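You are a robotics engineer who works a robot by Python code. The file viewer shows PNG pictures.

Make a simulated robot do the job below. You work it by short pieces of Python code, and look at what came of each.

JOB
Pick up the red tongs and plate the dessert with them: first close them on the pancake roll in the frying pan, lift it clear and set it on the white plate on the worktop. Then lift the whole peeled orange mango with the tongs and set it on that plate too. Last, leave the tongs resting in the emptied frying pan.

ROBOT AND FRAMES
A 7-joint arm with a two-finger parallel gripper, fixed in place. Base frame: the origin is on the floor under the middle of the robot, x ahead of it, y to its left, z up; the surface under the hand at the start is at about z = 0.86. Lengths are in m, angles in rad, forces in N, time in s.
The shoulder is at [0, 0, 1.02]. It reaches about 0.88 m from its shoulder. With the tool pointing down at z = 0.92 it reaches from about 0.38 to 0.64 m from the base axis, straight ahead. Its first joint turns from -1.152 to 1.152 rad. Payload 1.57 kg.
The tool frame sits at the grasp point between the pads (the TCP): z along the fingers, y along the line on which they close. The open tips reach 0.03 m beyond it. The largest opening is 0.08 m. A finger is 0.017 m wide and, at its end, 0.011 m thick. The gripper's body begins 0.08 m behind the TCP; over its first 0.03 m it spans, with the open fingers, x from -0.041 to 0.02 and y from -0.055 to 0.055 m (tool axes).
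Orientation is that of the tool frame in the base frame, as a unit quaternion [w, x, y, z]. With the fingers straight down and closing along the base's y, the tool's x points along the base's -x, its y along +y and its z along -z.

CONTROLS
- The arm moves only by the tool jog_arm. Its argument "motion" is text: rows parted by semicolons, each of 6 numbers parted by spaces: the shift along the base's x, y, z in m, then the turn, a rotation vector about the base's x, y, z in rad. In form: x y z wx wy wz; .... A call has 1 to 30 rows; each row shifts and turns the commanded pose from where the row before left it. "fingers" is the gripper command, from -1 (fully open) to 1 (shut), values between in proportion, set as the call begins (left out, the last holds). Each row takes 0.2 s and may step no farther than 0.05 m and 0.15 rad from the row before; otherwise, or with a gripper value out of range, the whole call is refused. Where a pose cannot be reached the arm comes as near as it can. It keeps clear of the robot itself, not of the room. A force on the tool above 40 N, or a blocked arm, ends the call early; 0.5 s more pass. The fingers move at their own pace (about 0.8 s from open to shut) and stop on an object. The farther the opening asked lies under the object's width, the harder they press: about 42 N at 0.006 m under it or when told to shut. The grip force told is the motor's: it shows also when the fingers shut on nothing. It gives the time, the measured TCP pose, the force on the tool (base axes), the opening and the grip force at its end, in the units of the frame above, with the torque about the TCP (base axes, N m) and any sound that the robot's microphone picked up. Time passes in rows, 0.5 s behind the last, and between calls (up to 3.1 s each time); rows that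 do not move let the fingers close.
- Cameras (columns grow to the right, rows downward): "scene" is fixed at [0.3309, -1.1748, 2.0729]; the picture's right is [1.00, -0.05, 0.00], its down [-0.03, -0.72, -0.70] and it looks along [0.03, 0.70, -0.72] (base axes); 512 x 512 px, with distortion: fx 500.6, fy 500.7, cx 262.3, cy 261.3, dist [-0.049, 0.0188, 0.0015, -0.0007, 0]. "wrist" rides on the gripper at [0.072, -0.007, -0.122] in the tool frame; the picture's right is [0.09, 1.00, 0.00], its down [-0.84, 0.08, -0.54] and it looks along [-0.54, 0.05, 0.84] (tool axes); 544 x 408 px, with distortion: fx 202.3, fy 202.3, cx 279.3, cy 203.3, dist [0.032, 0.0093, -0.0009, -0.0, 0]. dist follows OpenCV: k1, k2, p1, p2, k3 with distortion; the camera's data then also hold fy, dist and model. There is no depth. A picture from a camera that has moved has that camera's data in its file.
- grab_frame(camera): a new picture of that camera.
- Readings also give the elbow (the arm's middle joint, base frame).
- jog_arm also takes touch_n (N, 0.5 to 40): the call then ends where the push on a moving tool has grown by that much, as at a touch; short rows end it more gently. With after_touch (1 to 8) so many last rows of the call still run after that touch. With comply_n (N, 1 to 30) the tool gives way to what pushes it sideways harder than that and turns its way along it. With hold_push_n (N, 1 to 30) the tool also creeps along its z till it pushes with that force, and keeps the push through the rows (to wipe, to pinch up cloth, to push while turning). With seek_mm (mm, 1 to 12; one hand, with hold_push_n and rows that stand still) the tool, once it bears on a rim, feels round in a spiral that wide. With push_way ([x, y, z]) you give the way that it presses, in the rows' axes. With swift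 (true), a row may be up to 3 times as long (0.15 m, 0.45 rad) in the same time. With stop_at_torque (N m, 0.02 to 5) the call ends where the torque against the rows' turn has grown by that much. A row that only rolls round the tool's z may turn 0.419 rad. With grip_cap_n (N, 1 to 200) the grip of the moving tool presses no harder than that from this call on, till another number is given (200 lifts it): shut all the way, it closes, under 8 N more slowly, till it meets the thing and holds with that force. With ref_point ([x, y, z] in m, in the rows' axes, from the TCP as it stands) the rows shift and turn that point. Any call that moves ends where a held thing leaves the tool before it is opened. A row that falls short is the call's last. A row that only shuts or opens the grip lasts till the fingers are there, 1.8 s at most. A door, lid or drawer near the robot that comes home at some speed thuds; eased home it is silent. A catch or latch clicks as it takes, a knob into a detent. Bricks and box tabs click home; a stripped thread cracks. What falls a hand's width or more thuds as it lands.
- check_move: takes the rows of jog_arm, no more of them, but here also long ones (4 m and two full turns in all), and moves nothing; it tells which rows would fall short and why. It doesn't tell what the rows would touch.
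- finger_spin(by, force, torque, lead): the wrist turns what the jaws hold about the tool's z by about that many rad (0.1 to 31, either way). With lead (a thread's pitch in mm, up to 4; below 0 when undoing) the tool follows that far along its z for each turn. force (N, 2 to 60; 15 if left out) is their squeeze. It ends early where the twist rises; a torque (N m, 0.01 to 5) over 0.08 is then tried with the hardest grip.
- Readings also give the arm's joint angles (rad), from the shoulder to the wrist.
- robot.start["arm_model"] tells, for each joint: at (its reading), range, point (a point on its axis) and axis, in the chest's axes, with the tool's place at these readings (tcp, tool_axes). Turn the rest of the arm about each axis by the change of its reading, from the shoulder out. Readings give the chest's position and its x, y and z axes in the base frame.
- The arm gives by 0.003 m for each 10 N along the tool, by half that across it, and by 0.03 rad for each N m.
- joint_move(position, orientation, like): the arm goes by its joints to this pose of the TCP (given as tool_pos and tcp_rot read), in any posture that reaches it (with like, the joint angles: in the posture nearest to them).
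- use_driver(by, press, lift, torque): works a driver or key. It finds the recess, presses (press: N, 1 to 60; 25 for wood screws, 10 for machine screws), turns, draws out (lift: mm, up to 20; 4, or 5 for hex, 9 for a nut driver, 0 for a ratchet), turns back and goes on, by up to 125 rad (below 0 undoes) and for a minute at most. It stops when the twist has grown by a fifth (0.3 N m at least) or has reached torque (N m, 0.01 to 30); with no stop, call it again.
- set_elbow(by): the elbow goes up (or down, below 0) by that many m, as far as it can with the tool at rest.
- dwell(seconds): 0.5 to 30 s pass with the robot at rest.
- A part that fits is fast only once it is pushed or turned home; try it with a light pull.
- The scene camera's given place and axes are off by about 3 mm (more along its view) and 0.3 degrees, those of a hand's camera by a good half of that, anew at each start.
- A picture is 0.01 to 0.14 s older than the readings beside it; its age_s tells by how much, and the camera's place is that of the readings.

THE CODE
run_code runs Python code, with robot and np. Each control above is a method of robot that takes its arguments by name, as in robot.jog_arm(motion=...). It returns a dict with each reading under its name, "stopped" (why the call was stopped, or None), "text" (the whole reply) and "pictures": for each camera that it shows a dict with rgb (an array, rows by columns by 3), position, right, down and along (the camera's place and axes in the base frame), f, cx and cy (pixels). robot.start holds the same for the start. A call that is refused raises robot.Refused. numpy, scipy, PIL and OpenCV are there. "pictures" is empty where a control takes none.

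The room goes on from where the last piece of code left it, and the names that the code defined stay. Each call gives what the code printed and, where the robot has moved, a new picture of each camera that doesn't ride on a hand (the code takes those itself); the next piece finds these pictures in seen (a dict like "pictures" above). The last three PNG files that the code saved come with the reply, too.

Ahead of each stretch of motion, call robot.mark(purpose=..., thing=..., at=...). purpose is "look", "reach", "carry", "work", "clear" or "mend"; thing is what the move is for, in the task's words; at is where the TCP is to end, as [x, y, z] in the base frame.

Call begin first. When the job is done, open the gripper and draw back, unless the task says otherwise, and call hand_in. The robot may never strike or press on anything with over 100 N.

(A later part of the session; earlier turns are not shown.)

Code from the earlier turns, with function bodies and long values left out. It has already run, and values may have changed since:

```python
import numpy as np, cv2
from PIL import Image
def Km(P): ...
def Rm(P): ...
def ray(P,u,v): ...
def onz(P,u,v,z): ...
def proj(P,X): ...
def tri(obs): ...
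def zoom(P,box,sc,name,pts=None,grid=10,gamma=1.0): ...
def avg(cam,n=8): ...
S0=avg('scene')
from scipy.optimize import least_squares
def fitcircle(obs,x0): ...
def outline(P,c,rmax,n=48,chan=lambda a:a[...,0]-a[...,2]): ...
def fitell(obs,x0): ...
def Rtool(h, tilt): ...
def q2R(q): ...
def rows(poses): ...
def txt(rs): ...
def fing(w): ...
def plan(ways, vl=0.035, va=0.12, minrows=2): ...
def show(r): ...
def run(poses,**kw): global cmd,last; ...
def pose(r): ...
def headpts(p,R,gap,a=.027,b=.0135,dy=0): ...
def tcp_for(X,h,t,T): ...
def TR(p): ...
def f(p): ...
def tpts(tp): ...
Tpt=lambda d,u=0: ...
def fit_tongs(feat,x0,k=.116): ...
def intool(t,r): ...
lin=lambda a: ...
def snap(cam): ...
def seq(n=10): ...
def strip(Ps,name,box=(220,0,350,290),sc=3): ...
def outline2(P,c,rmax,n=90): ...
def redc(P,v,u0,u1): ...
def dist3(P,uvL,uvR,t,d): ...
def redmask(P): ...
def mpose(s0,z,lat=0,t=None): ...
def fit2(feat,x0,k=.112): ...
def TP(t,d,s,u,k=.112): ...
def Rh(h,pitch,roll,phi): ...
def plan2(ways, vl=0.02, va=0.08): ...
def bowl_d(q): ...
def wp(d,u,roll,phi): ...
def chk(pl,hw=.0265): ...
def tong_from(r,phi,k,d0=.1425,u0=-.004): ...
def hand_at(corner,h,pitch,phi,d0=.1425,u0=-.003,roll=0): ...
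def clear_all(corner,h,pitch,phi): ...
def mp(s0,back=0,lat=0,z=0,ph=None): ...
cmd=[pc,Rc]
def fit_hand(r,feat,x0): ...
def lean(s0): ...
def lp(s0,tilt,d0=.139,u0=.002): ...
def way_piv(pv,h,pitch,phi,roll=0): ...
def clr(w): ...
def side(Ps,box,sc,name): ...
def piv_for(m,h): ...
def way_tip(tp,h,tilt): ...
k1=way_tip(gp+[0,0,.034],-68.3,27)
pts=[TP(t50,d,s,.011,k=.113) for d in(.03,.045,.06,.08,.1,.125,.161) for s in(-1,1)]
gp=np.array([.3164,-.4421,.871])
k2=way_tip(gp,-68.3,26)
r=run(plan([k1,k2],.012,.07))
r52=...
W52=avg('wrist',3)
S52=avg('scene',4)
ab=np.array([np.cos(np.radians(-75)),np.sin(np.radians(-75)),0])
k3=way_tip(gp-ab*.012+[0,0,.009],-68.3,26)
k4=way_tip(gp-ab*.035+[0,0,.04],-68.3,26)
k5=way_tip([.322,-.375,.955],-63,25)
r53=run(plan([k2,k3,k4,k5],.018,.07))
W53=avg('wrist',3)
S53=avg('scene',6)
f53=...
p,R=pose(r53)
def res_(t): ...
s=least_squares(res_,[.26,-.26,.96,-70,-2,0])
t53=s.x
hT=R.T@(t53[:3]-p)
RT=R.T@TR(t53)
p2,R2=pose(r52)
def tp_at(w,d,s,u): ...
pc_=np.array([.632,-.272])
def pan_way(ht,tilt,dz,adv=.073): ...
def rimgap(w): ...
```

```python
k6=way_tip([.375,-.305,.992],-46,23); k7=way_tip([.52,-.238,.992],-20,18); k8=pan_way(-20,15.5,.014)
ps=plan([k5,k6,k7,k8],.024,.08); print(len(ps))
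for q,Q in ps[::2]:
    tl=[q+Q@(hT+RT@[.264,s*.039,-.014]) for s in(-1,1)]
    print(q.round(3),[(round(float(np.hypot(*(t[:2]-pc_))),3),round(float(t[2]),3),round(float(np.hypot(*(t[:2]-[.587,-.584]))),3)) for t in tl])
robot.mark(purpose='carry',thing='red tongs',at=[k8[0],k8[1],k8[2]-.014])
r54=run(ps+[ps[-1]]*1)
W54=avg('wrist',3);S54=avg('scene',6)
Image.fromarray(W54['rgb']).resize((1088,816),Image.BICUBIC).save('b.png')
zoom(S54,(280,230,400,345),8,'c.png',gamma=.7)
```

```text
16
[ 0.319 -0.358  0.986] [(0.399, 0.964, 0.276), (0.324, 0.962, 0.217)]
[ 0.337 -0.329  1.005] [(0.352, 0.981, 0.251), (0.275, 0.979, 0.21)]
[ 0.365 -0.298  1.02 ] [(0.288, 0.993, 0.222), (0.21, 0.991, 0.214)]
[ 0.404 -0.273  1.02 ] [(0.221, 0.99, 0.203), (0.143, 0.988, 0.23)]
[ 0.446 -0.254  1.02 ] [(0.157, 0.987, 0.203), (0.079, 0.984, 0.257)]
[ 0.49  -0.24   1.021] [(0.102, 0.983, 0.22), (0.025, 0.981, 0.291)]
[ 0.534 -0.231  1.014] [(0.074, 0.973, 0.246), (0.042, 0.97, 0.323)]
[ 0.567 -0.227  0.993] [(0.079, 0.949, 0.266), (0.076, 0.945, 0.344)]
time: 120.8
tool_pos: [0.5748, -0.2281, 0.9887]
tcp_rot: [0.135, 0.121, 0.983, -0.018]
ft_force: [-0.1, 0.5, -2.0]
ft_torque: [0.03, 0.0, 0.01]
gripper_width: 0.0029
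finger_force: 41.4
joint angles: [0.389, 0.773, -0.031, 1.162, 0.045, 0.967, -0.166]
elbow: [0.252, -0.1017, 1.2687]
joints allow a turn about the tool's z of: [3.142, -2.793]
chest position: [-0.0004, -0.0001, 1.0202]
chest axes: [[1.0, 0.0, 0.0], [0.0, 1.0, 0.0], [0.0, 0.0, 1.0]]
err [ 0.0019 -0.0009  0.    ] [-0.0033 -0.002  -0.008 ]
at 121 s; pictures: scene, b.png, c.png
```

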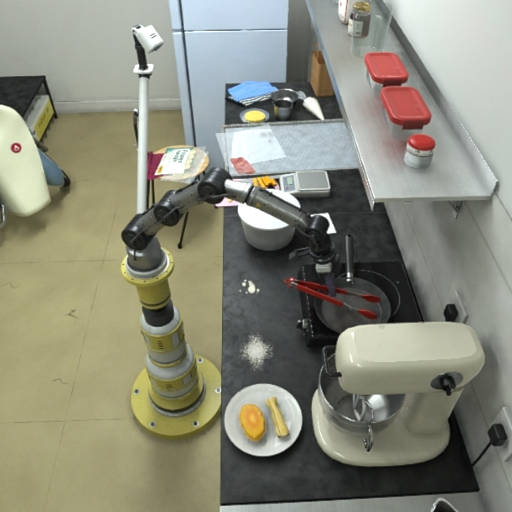

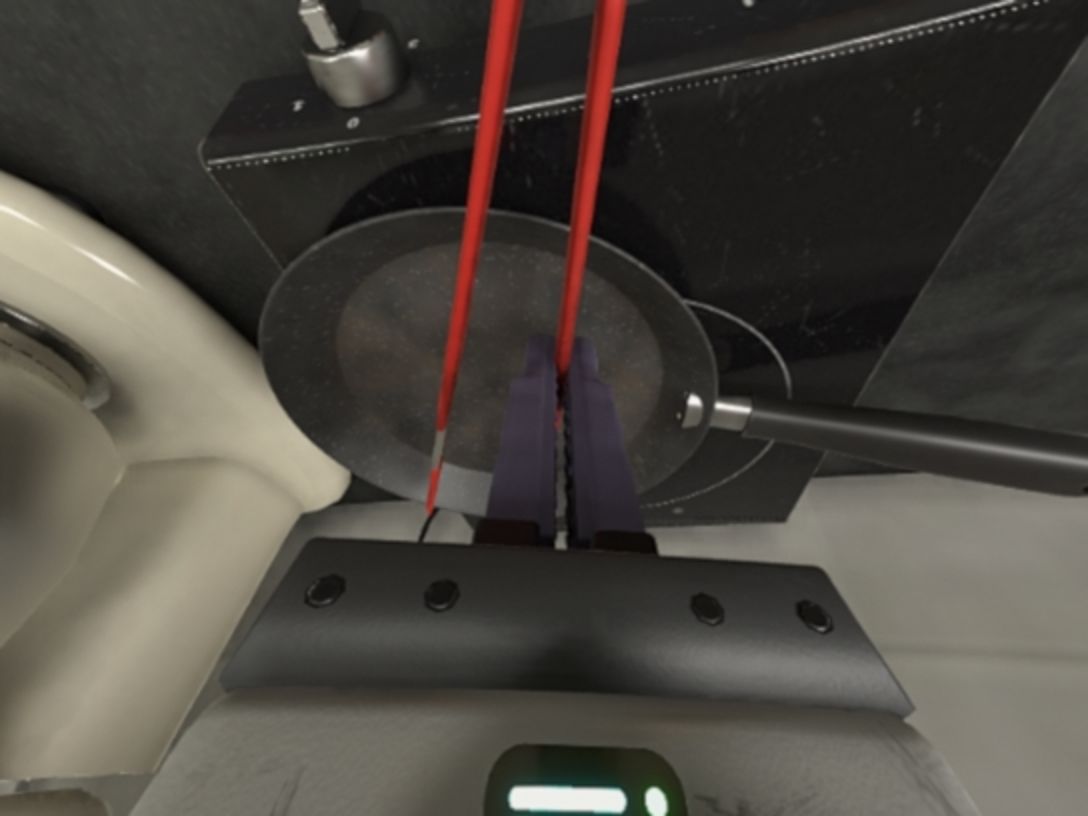

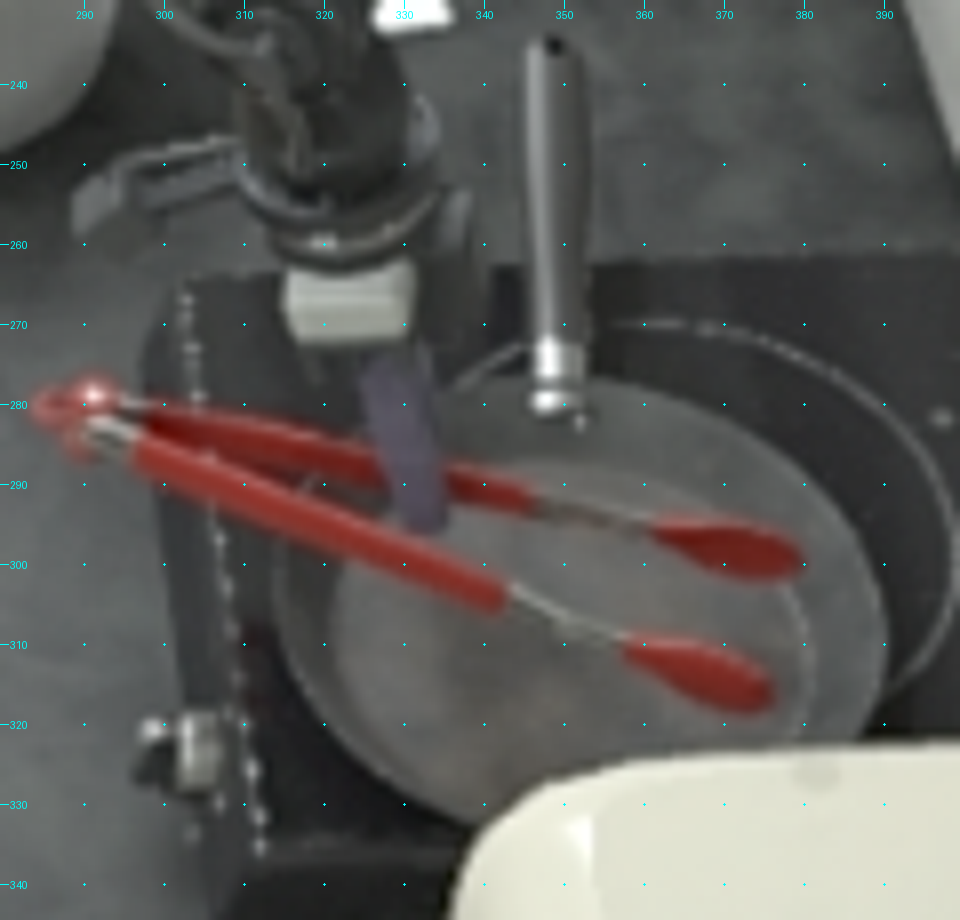

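```python
k9=list(k8); k9[2]-=.019
robot.mark(purpose='carry',thing='red tongs',at=k9[:3])
ps=plan([k8,k9],.004,.08)
r55=run(ps+[ps[-1]]*1,touch_n=2)
W55=avg('wrist',3);S55=avg('scene',6)
side([W54,W55],(180,60,360,280),3,'b.png')
zoom(S55,(280,230,400,345),8,'c.png',gamma=.7)
```

```text
time: 123.0
tool_pos: [0.5746, -0.2272, 0.9704]
tcp_rot: [0.136, 0.121, 0.983, -0.018]
ft_force: [-1.0, -0.4, -0.6]
ft_torque: [0.01, -0.06, 0.02]
gripper_width: 0.0029
finger_force: 41.5
joint angles: [0.391, 0.773, -0.01, 1.19, 0.047, 0.915, -0.169]
elbow: [0.2562, -0.1079, 1.2654]
joints allow a turn about the tool's z of: [3.142, -2.793]
chest position: [-0.0004, -0.0001, 1.0202]
chest axes: [[1.0, 0.0, 0.0], [0.0, 1.0, 0.0], [0.0, 0.0, 1.0]]
stopped in row 8: the force on the tool changed by as much as was asked; the commanded pose now lies on the row's line, as far along as the tool got
err [ 0.0017 -0.      0.0007] [-0.0035 -0.004  -0.0079]
at 123 s; pictures: scene, b.png, c.png
```

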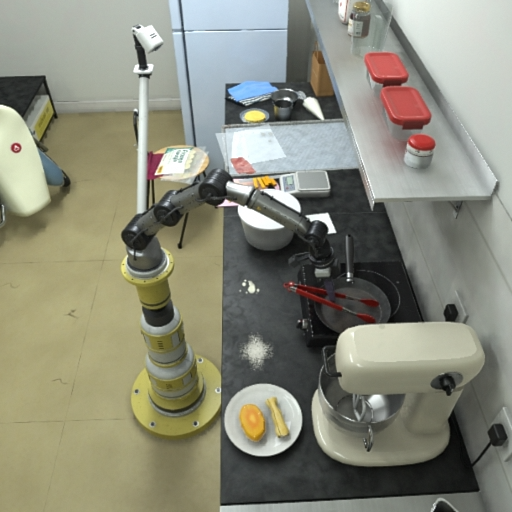

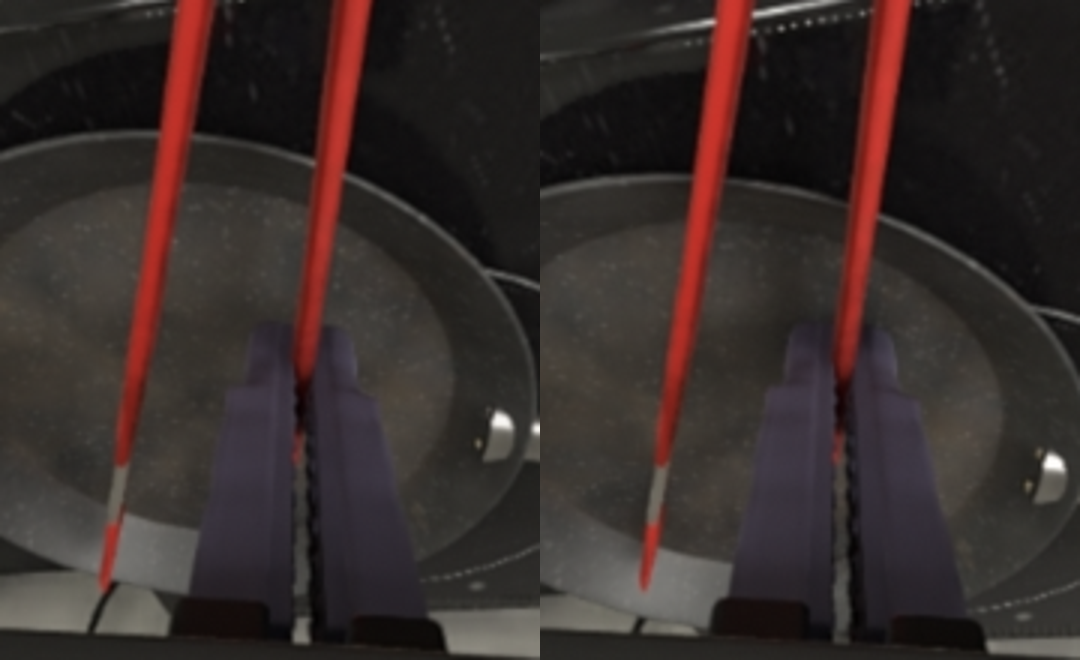

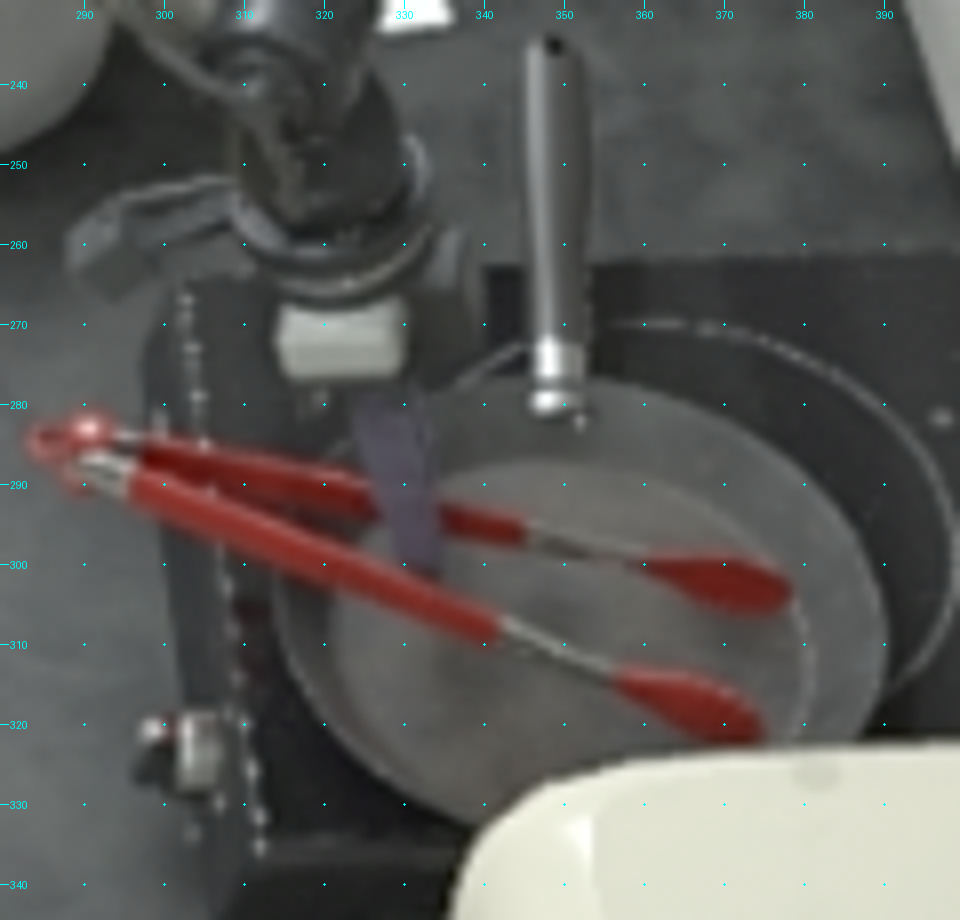

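```python
cmd=[np.array([k8[0],k8[1],.9704]),Rtool(k8[3],k8[4])]
ka=[k8[0],k8[1],.9704,k8[3],k8[4]]; kb=[k8[0]-.008,k8[1]+.002,1.02,k8[3],k8[4]]; kc=[.47,-.19,1.12,k8[3],10]
robot.mark(purpose='clear',thing='red tongs',at=kc[:3])
r56=run([tuple(cmd)]*3+plan([ka,kb],.018,.08),fingers=fing(.019))
W56=avg('wrist',3);S56=avg('scene',6)
Image.fromarray(W56['rgb']).resize((1088,816),Image.BICUBIC).save('b.png')
zoom(S56,(280,230,400,345),8,'c.png',gamma=.7)
```

```text
time: 125.2
tool_pos: [0.5654, -0.2252, 1.0218]
tcp_rot: [0.137, 0.121, 0.983, -0.018]
ft_force: [0.2, 0.0, 0.6]
ft_torque: [-0.02, -0.02, 0.01]
gripper_width: 0.0191
finger_force: 0.0
joint angles: [0.393, 0.728, -0.047, 1.157, 0.045, 1.028, -0.166]
elbow: [0.2391, -0.099, 1.2829]
joints allow a turn about the tool's z of: [3.142, -2.793]
chest position: [-0.0004, -0.0001, 1.0202]
chest axes: [[1.0, 0.0, 0.0], [0.0, 1.0, 0.0], [0.0, 0.0, 1.0]]
err [ 0.0005 -0.      0.0018] [-0.0038 -0.006  -0.0079]
at 125 s; pictures: scene, b.png, c.png
```

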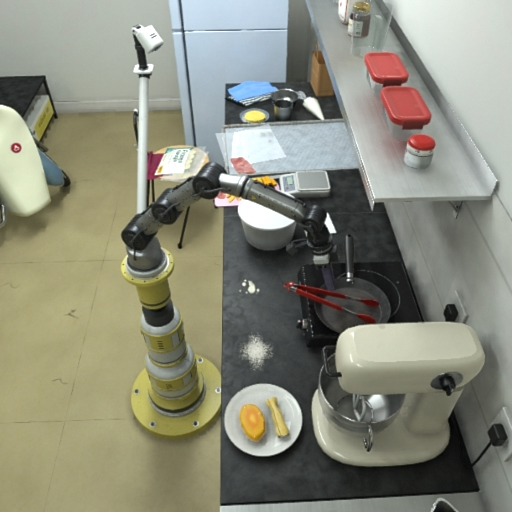

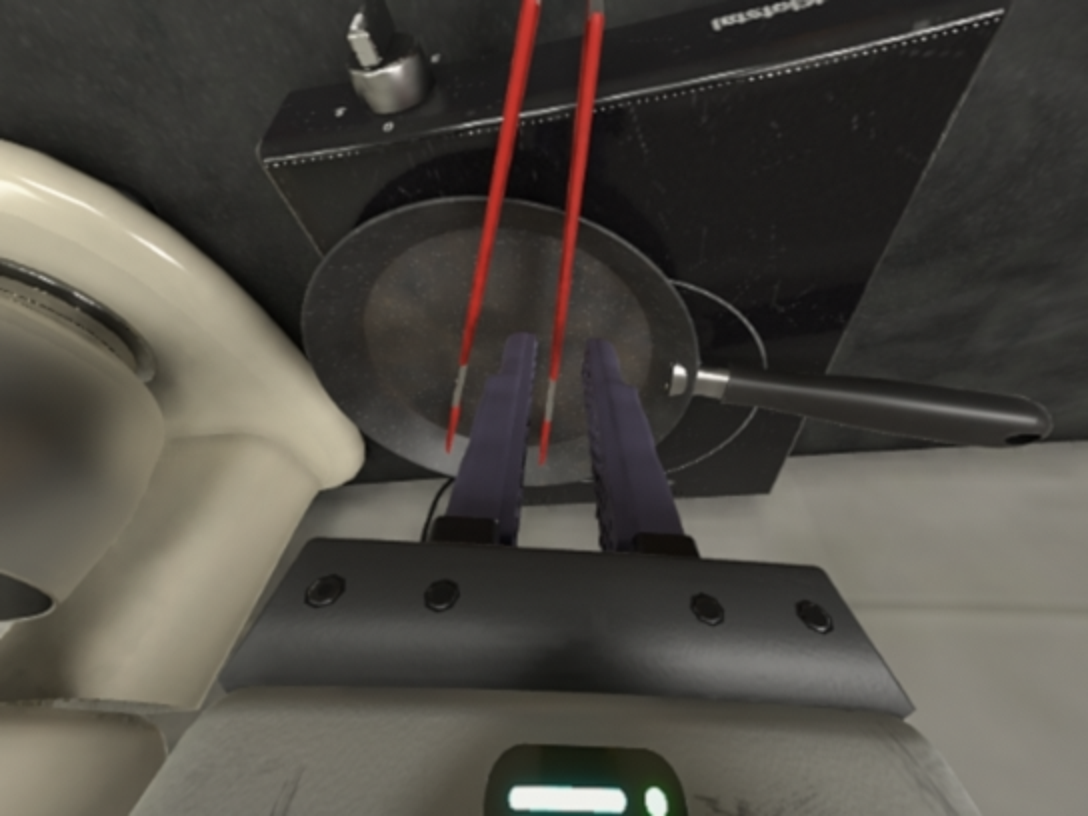

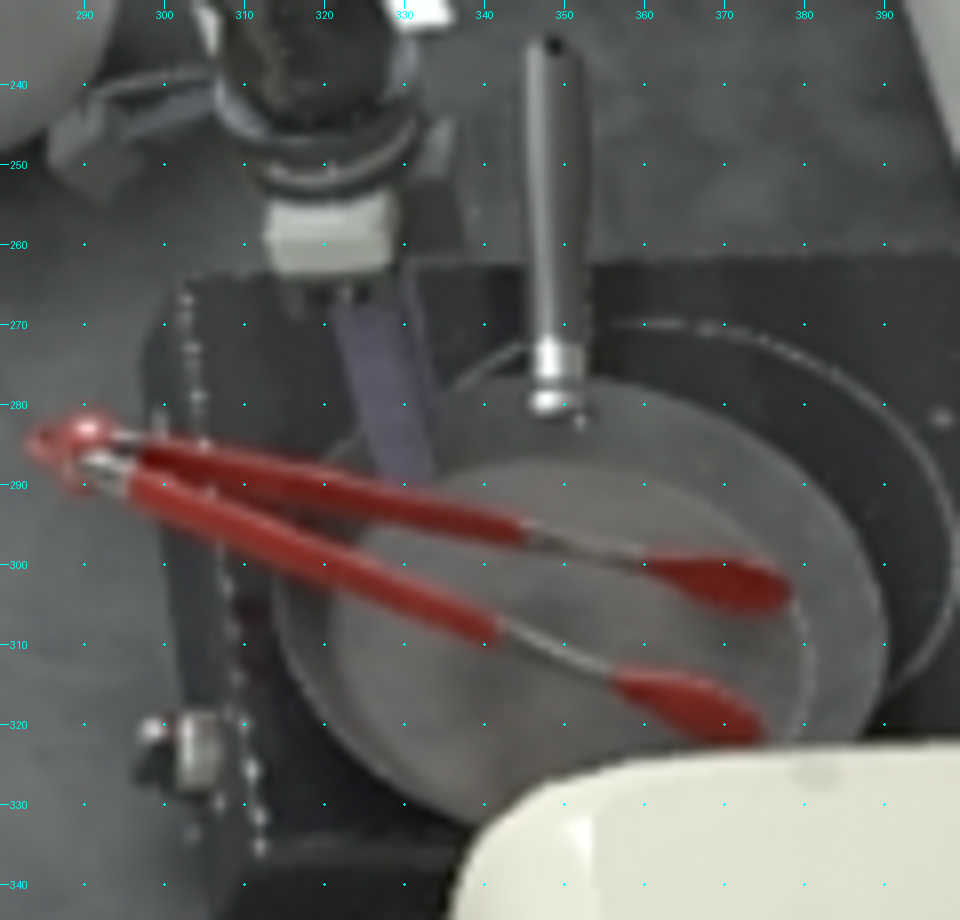

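```python
robot.mark(purpose='clear',thing='red tongs',at=kc[:3])
r57=run(plan([kb,kc],.03,.08),fingers=-1)
W57=avg('wrist',3);S57=avg('scene',8)
side([S0,S57],(200,70,500,510),2,'a.png')
Image.fromarray(W57['rgb']).resize((1088,816),Image.BICUBIC).save('b.png')
zoom(S57,(210,255,410,465),5,'c.png',gamma=.85,grid=50)
print('mango',onz(S57,252,418,.892),'roll ends',onz(S57,271,398,.875),onz(S57,282,435,.875))
```

```text
time: 127.1
tool_pos: [0.4705, -0.1915, 1.1194]
tcp_rot: [0.089, 0.121, 0.988, -0.013]
ft_force: [-0.4, -0.4, -0.6]
ft_torque: [0.01, -0.01, 0.02]
gripper_width: 0.0802
finger_force: 0.1
joint angles: [0.394, 0.463, -0.079, 1.316, 0.024, 1.264, -0.154]
elbow: [0.1645, -0.0688, 1.3471]
joints allow a turn about the tool's z of: [3.142, -2.793]
chest position: [-0.0004, -0.0001, 1.0202]
chest axes: [[1.0, 0.0, 0.0], [0.0, 1.0, 0.0], [0.0, 0.0, 1.0]]
err [ 0.0005 -0.0015 -0.0006] [-0.0054 -0.0045 -0.0067]
mango [ 0.3328 -0.5798  0.892 ] roll ends [ 0.3848 -0.5168  0.875 ] [ 0.4064 -0.6206  0.875 ]
at 127 s; pictures: scene, a.png, b.png, c.png
```

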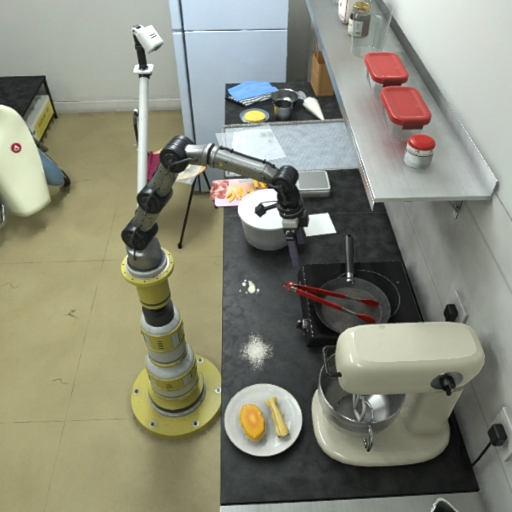

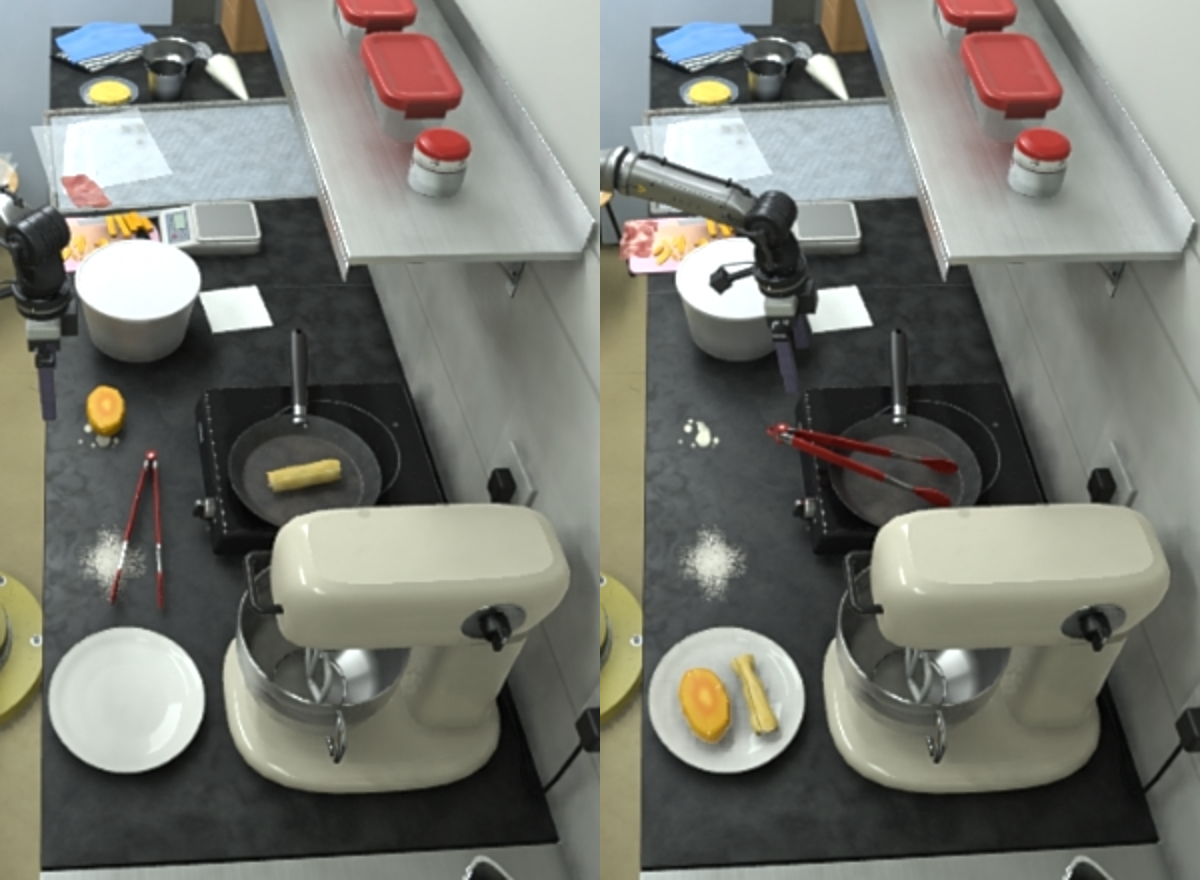

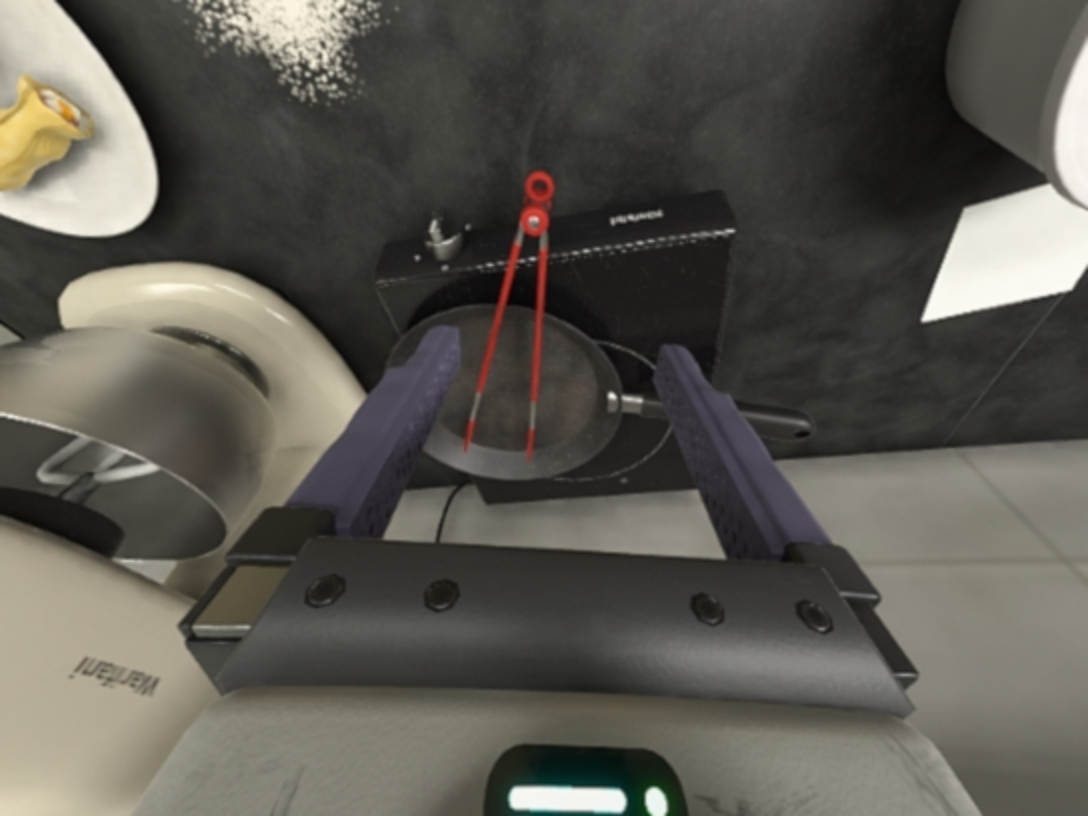

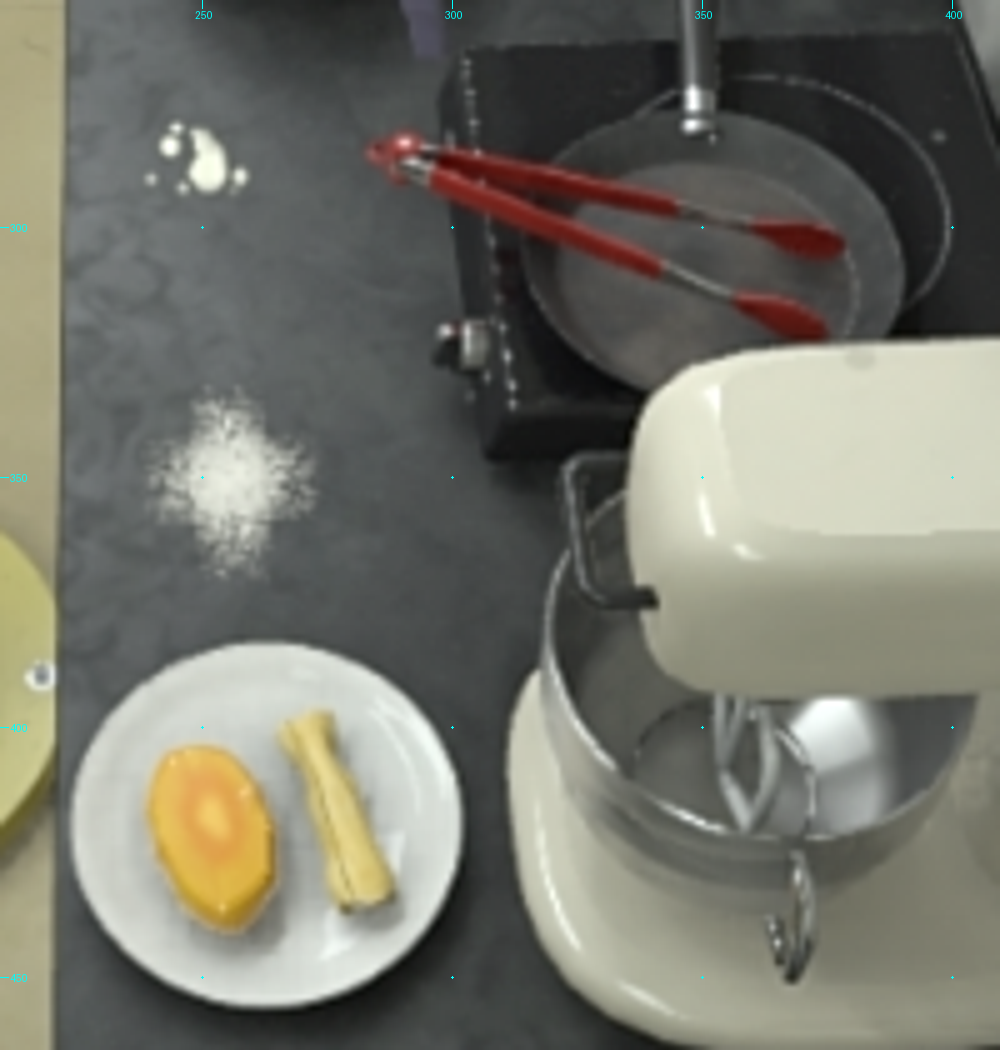

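Request:
hand_in()

```text
Handed in.
```

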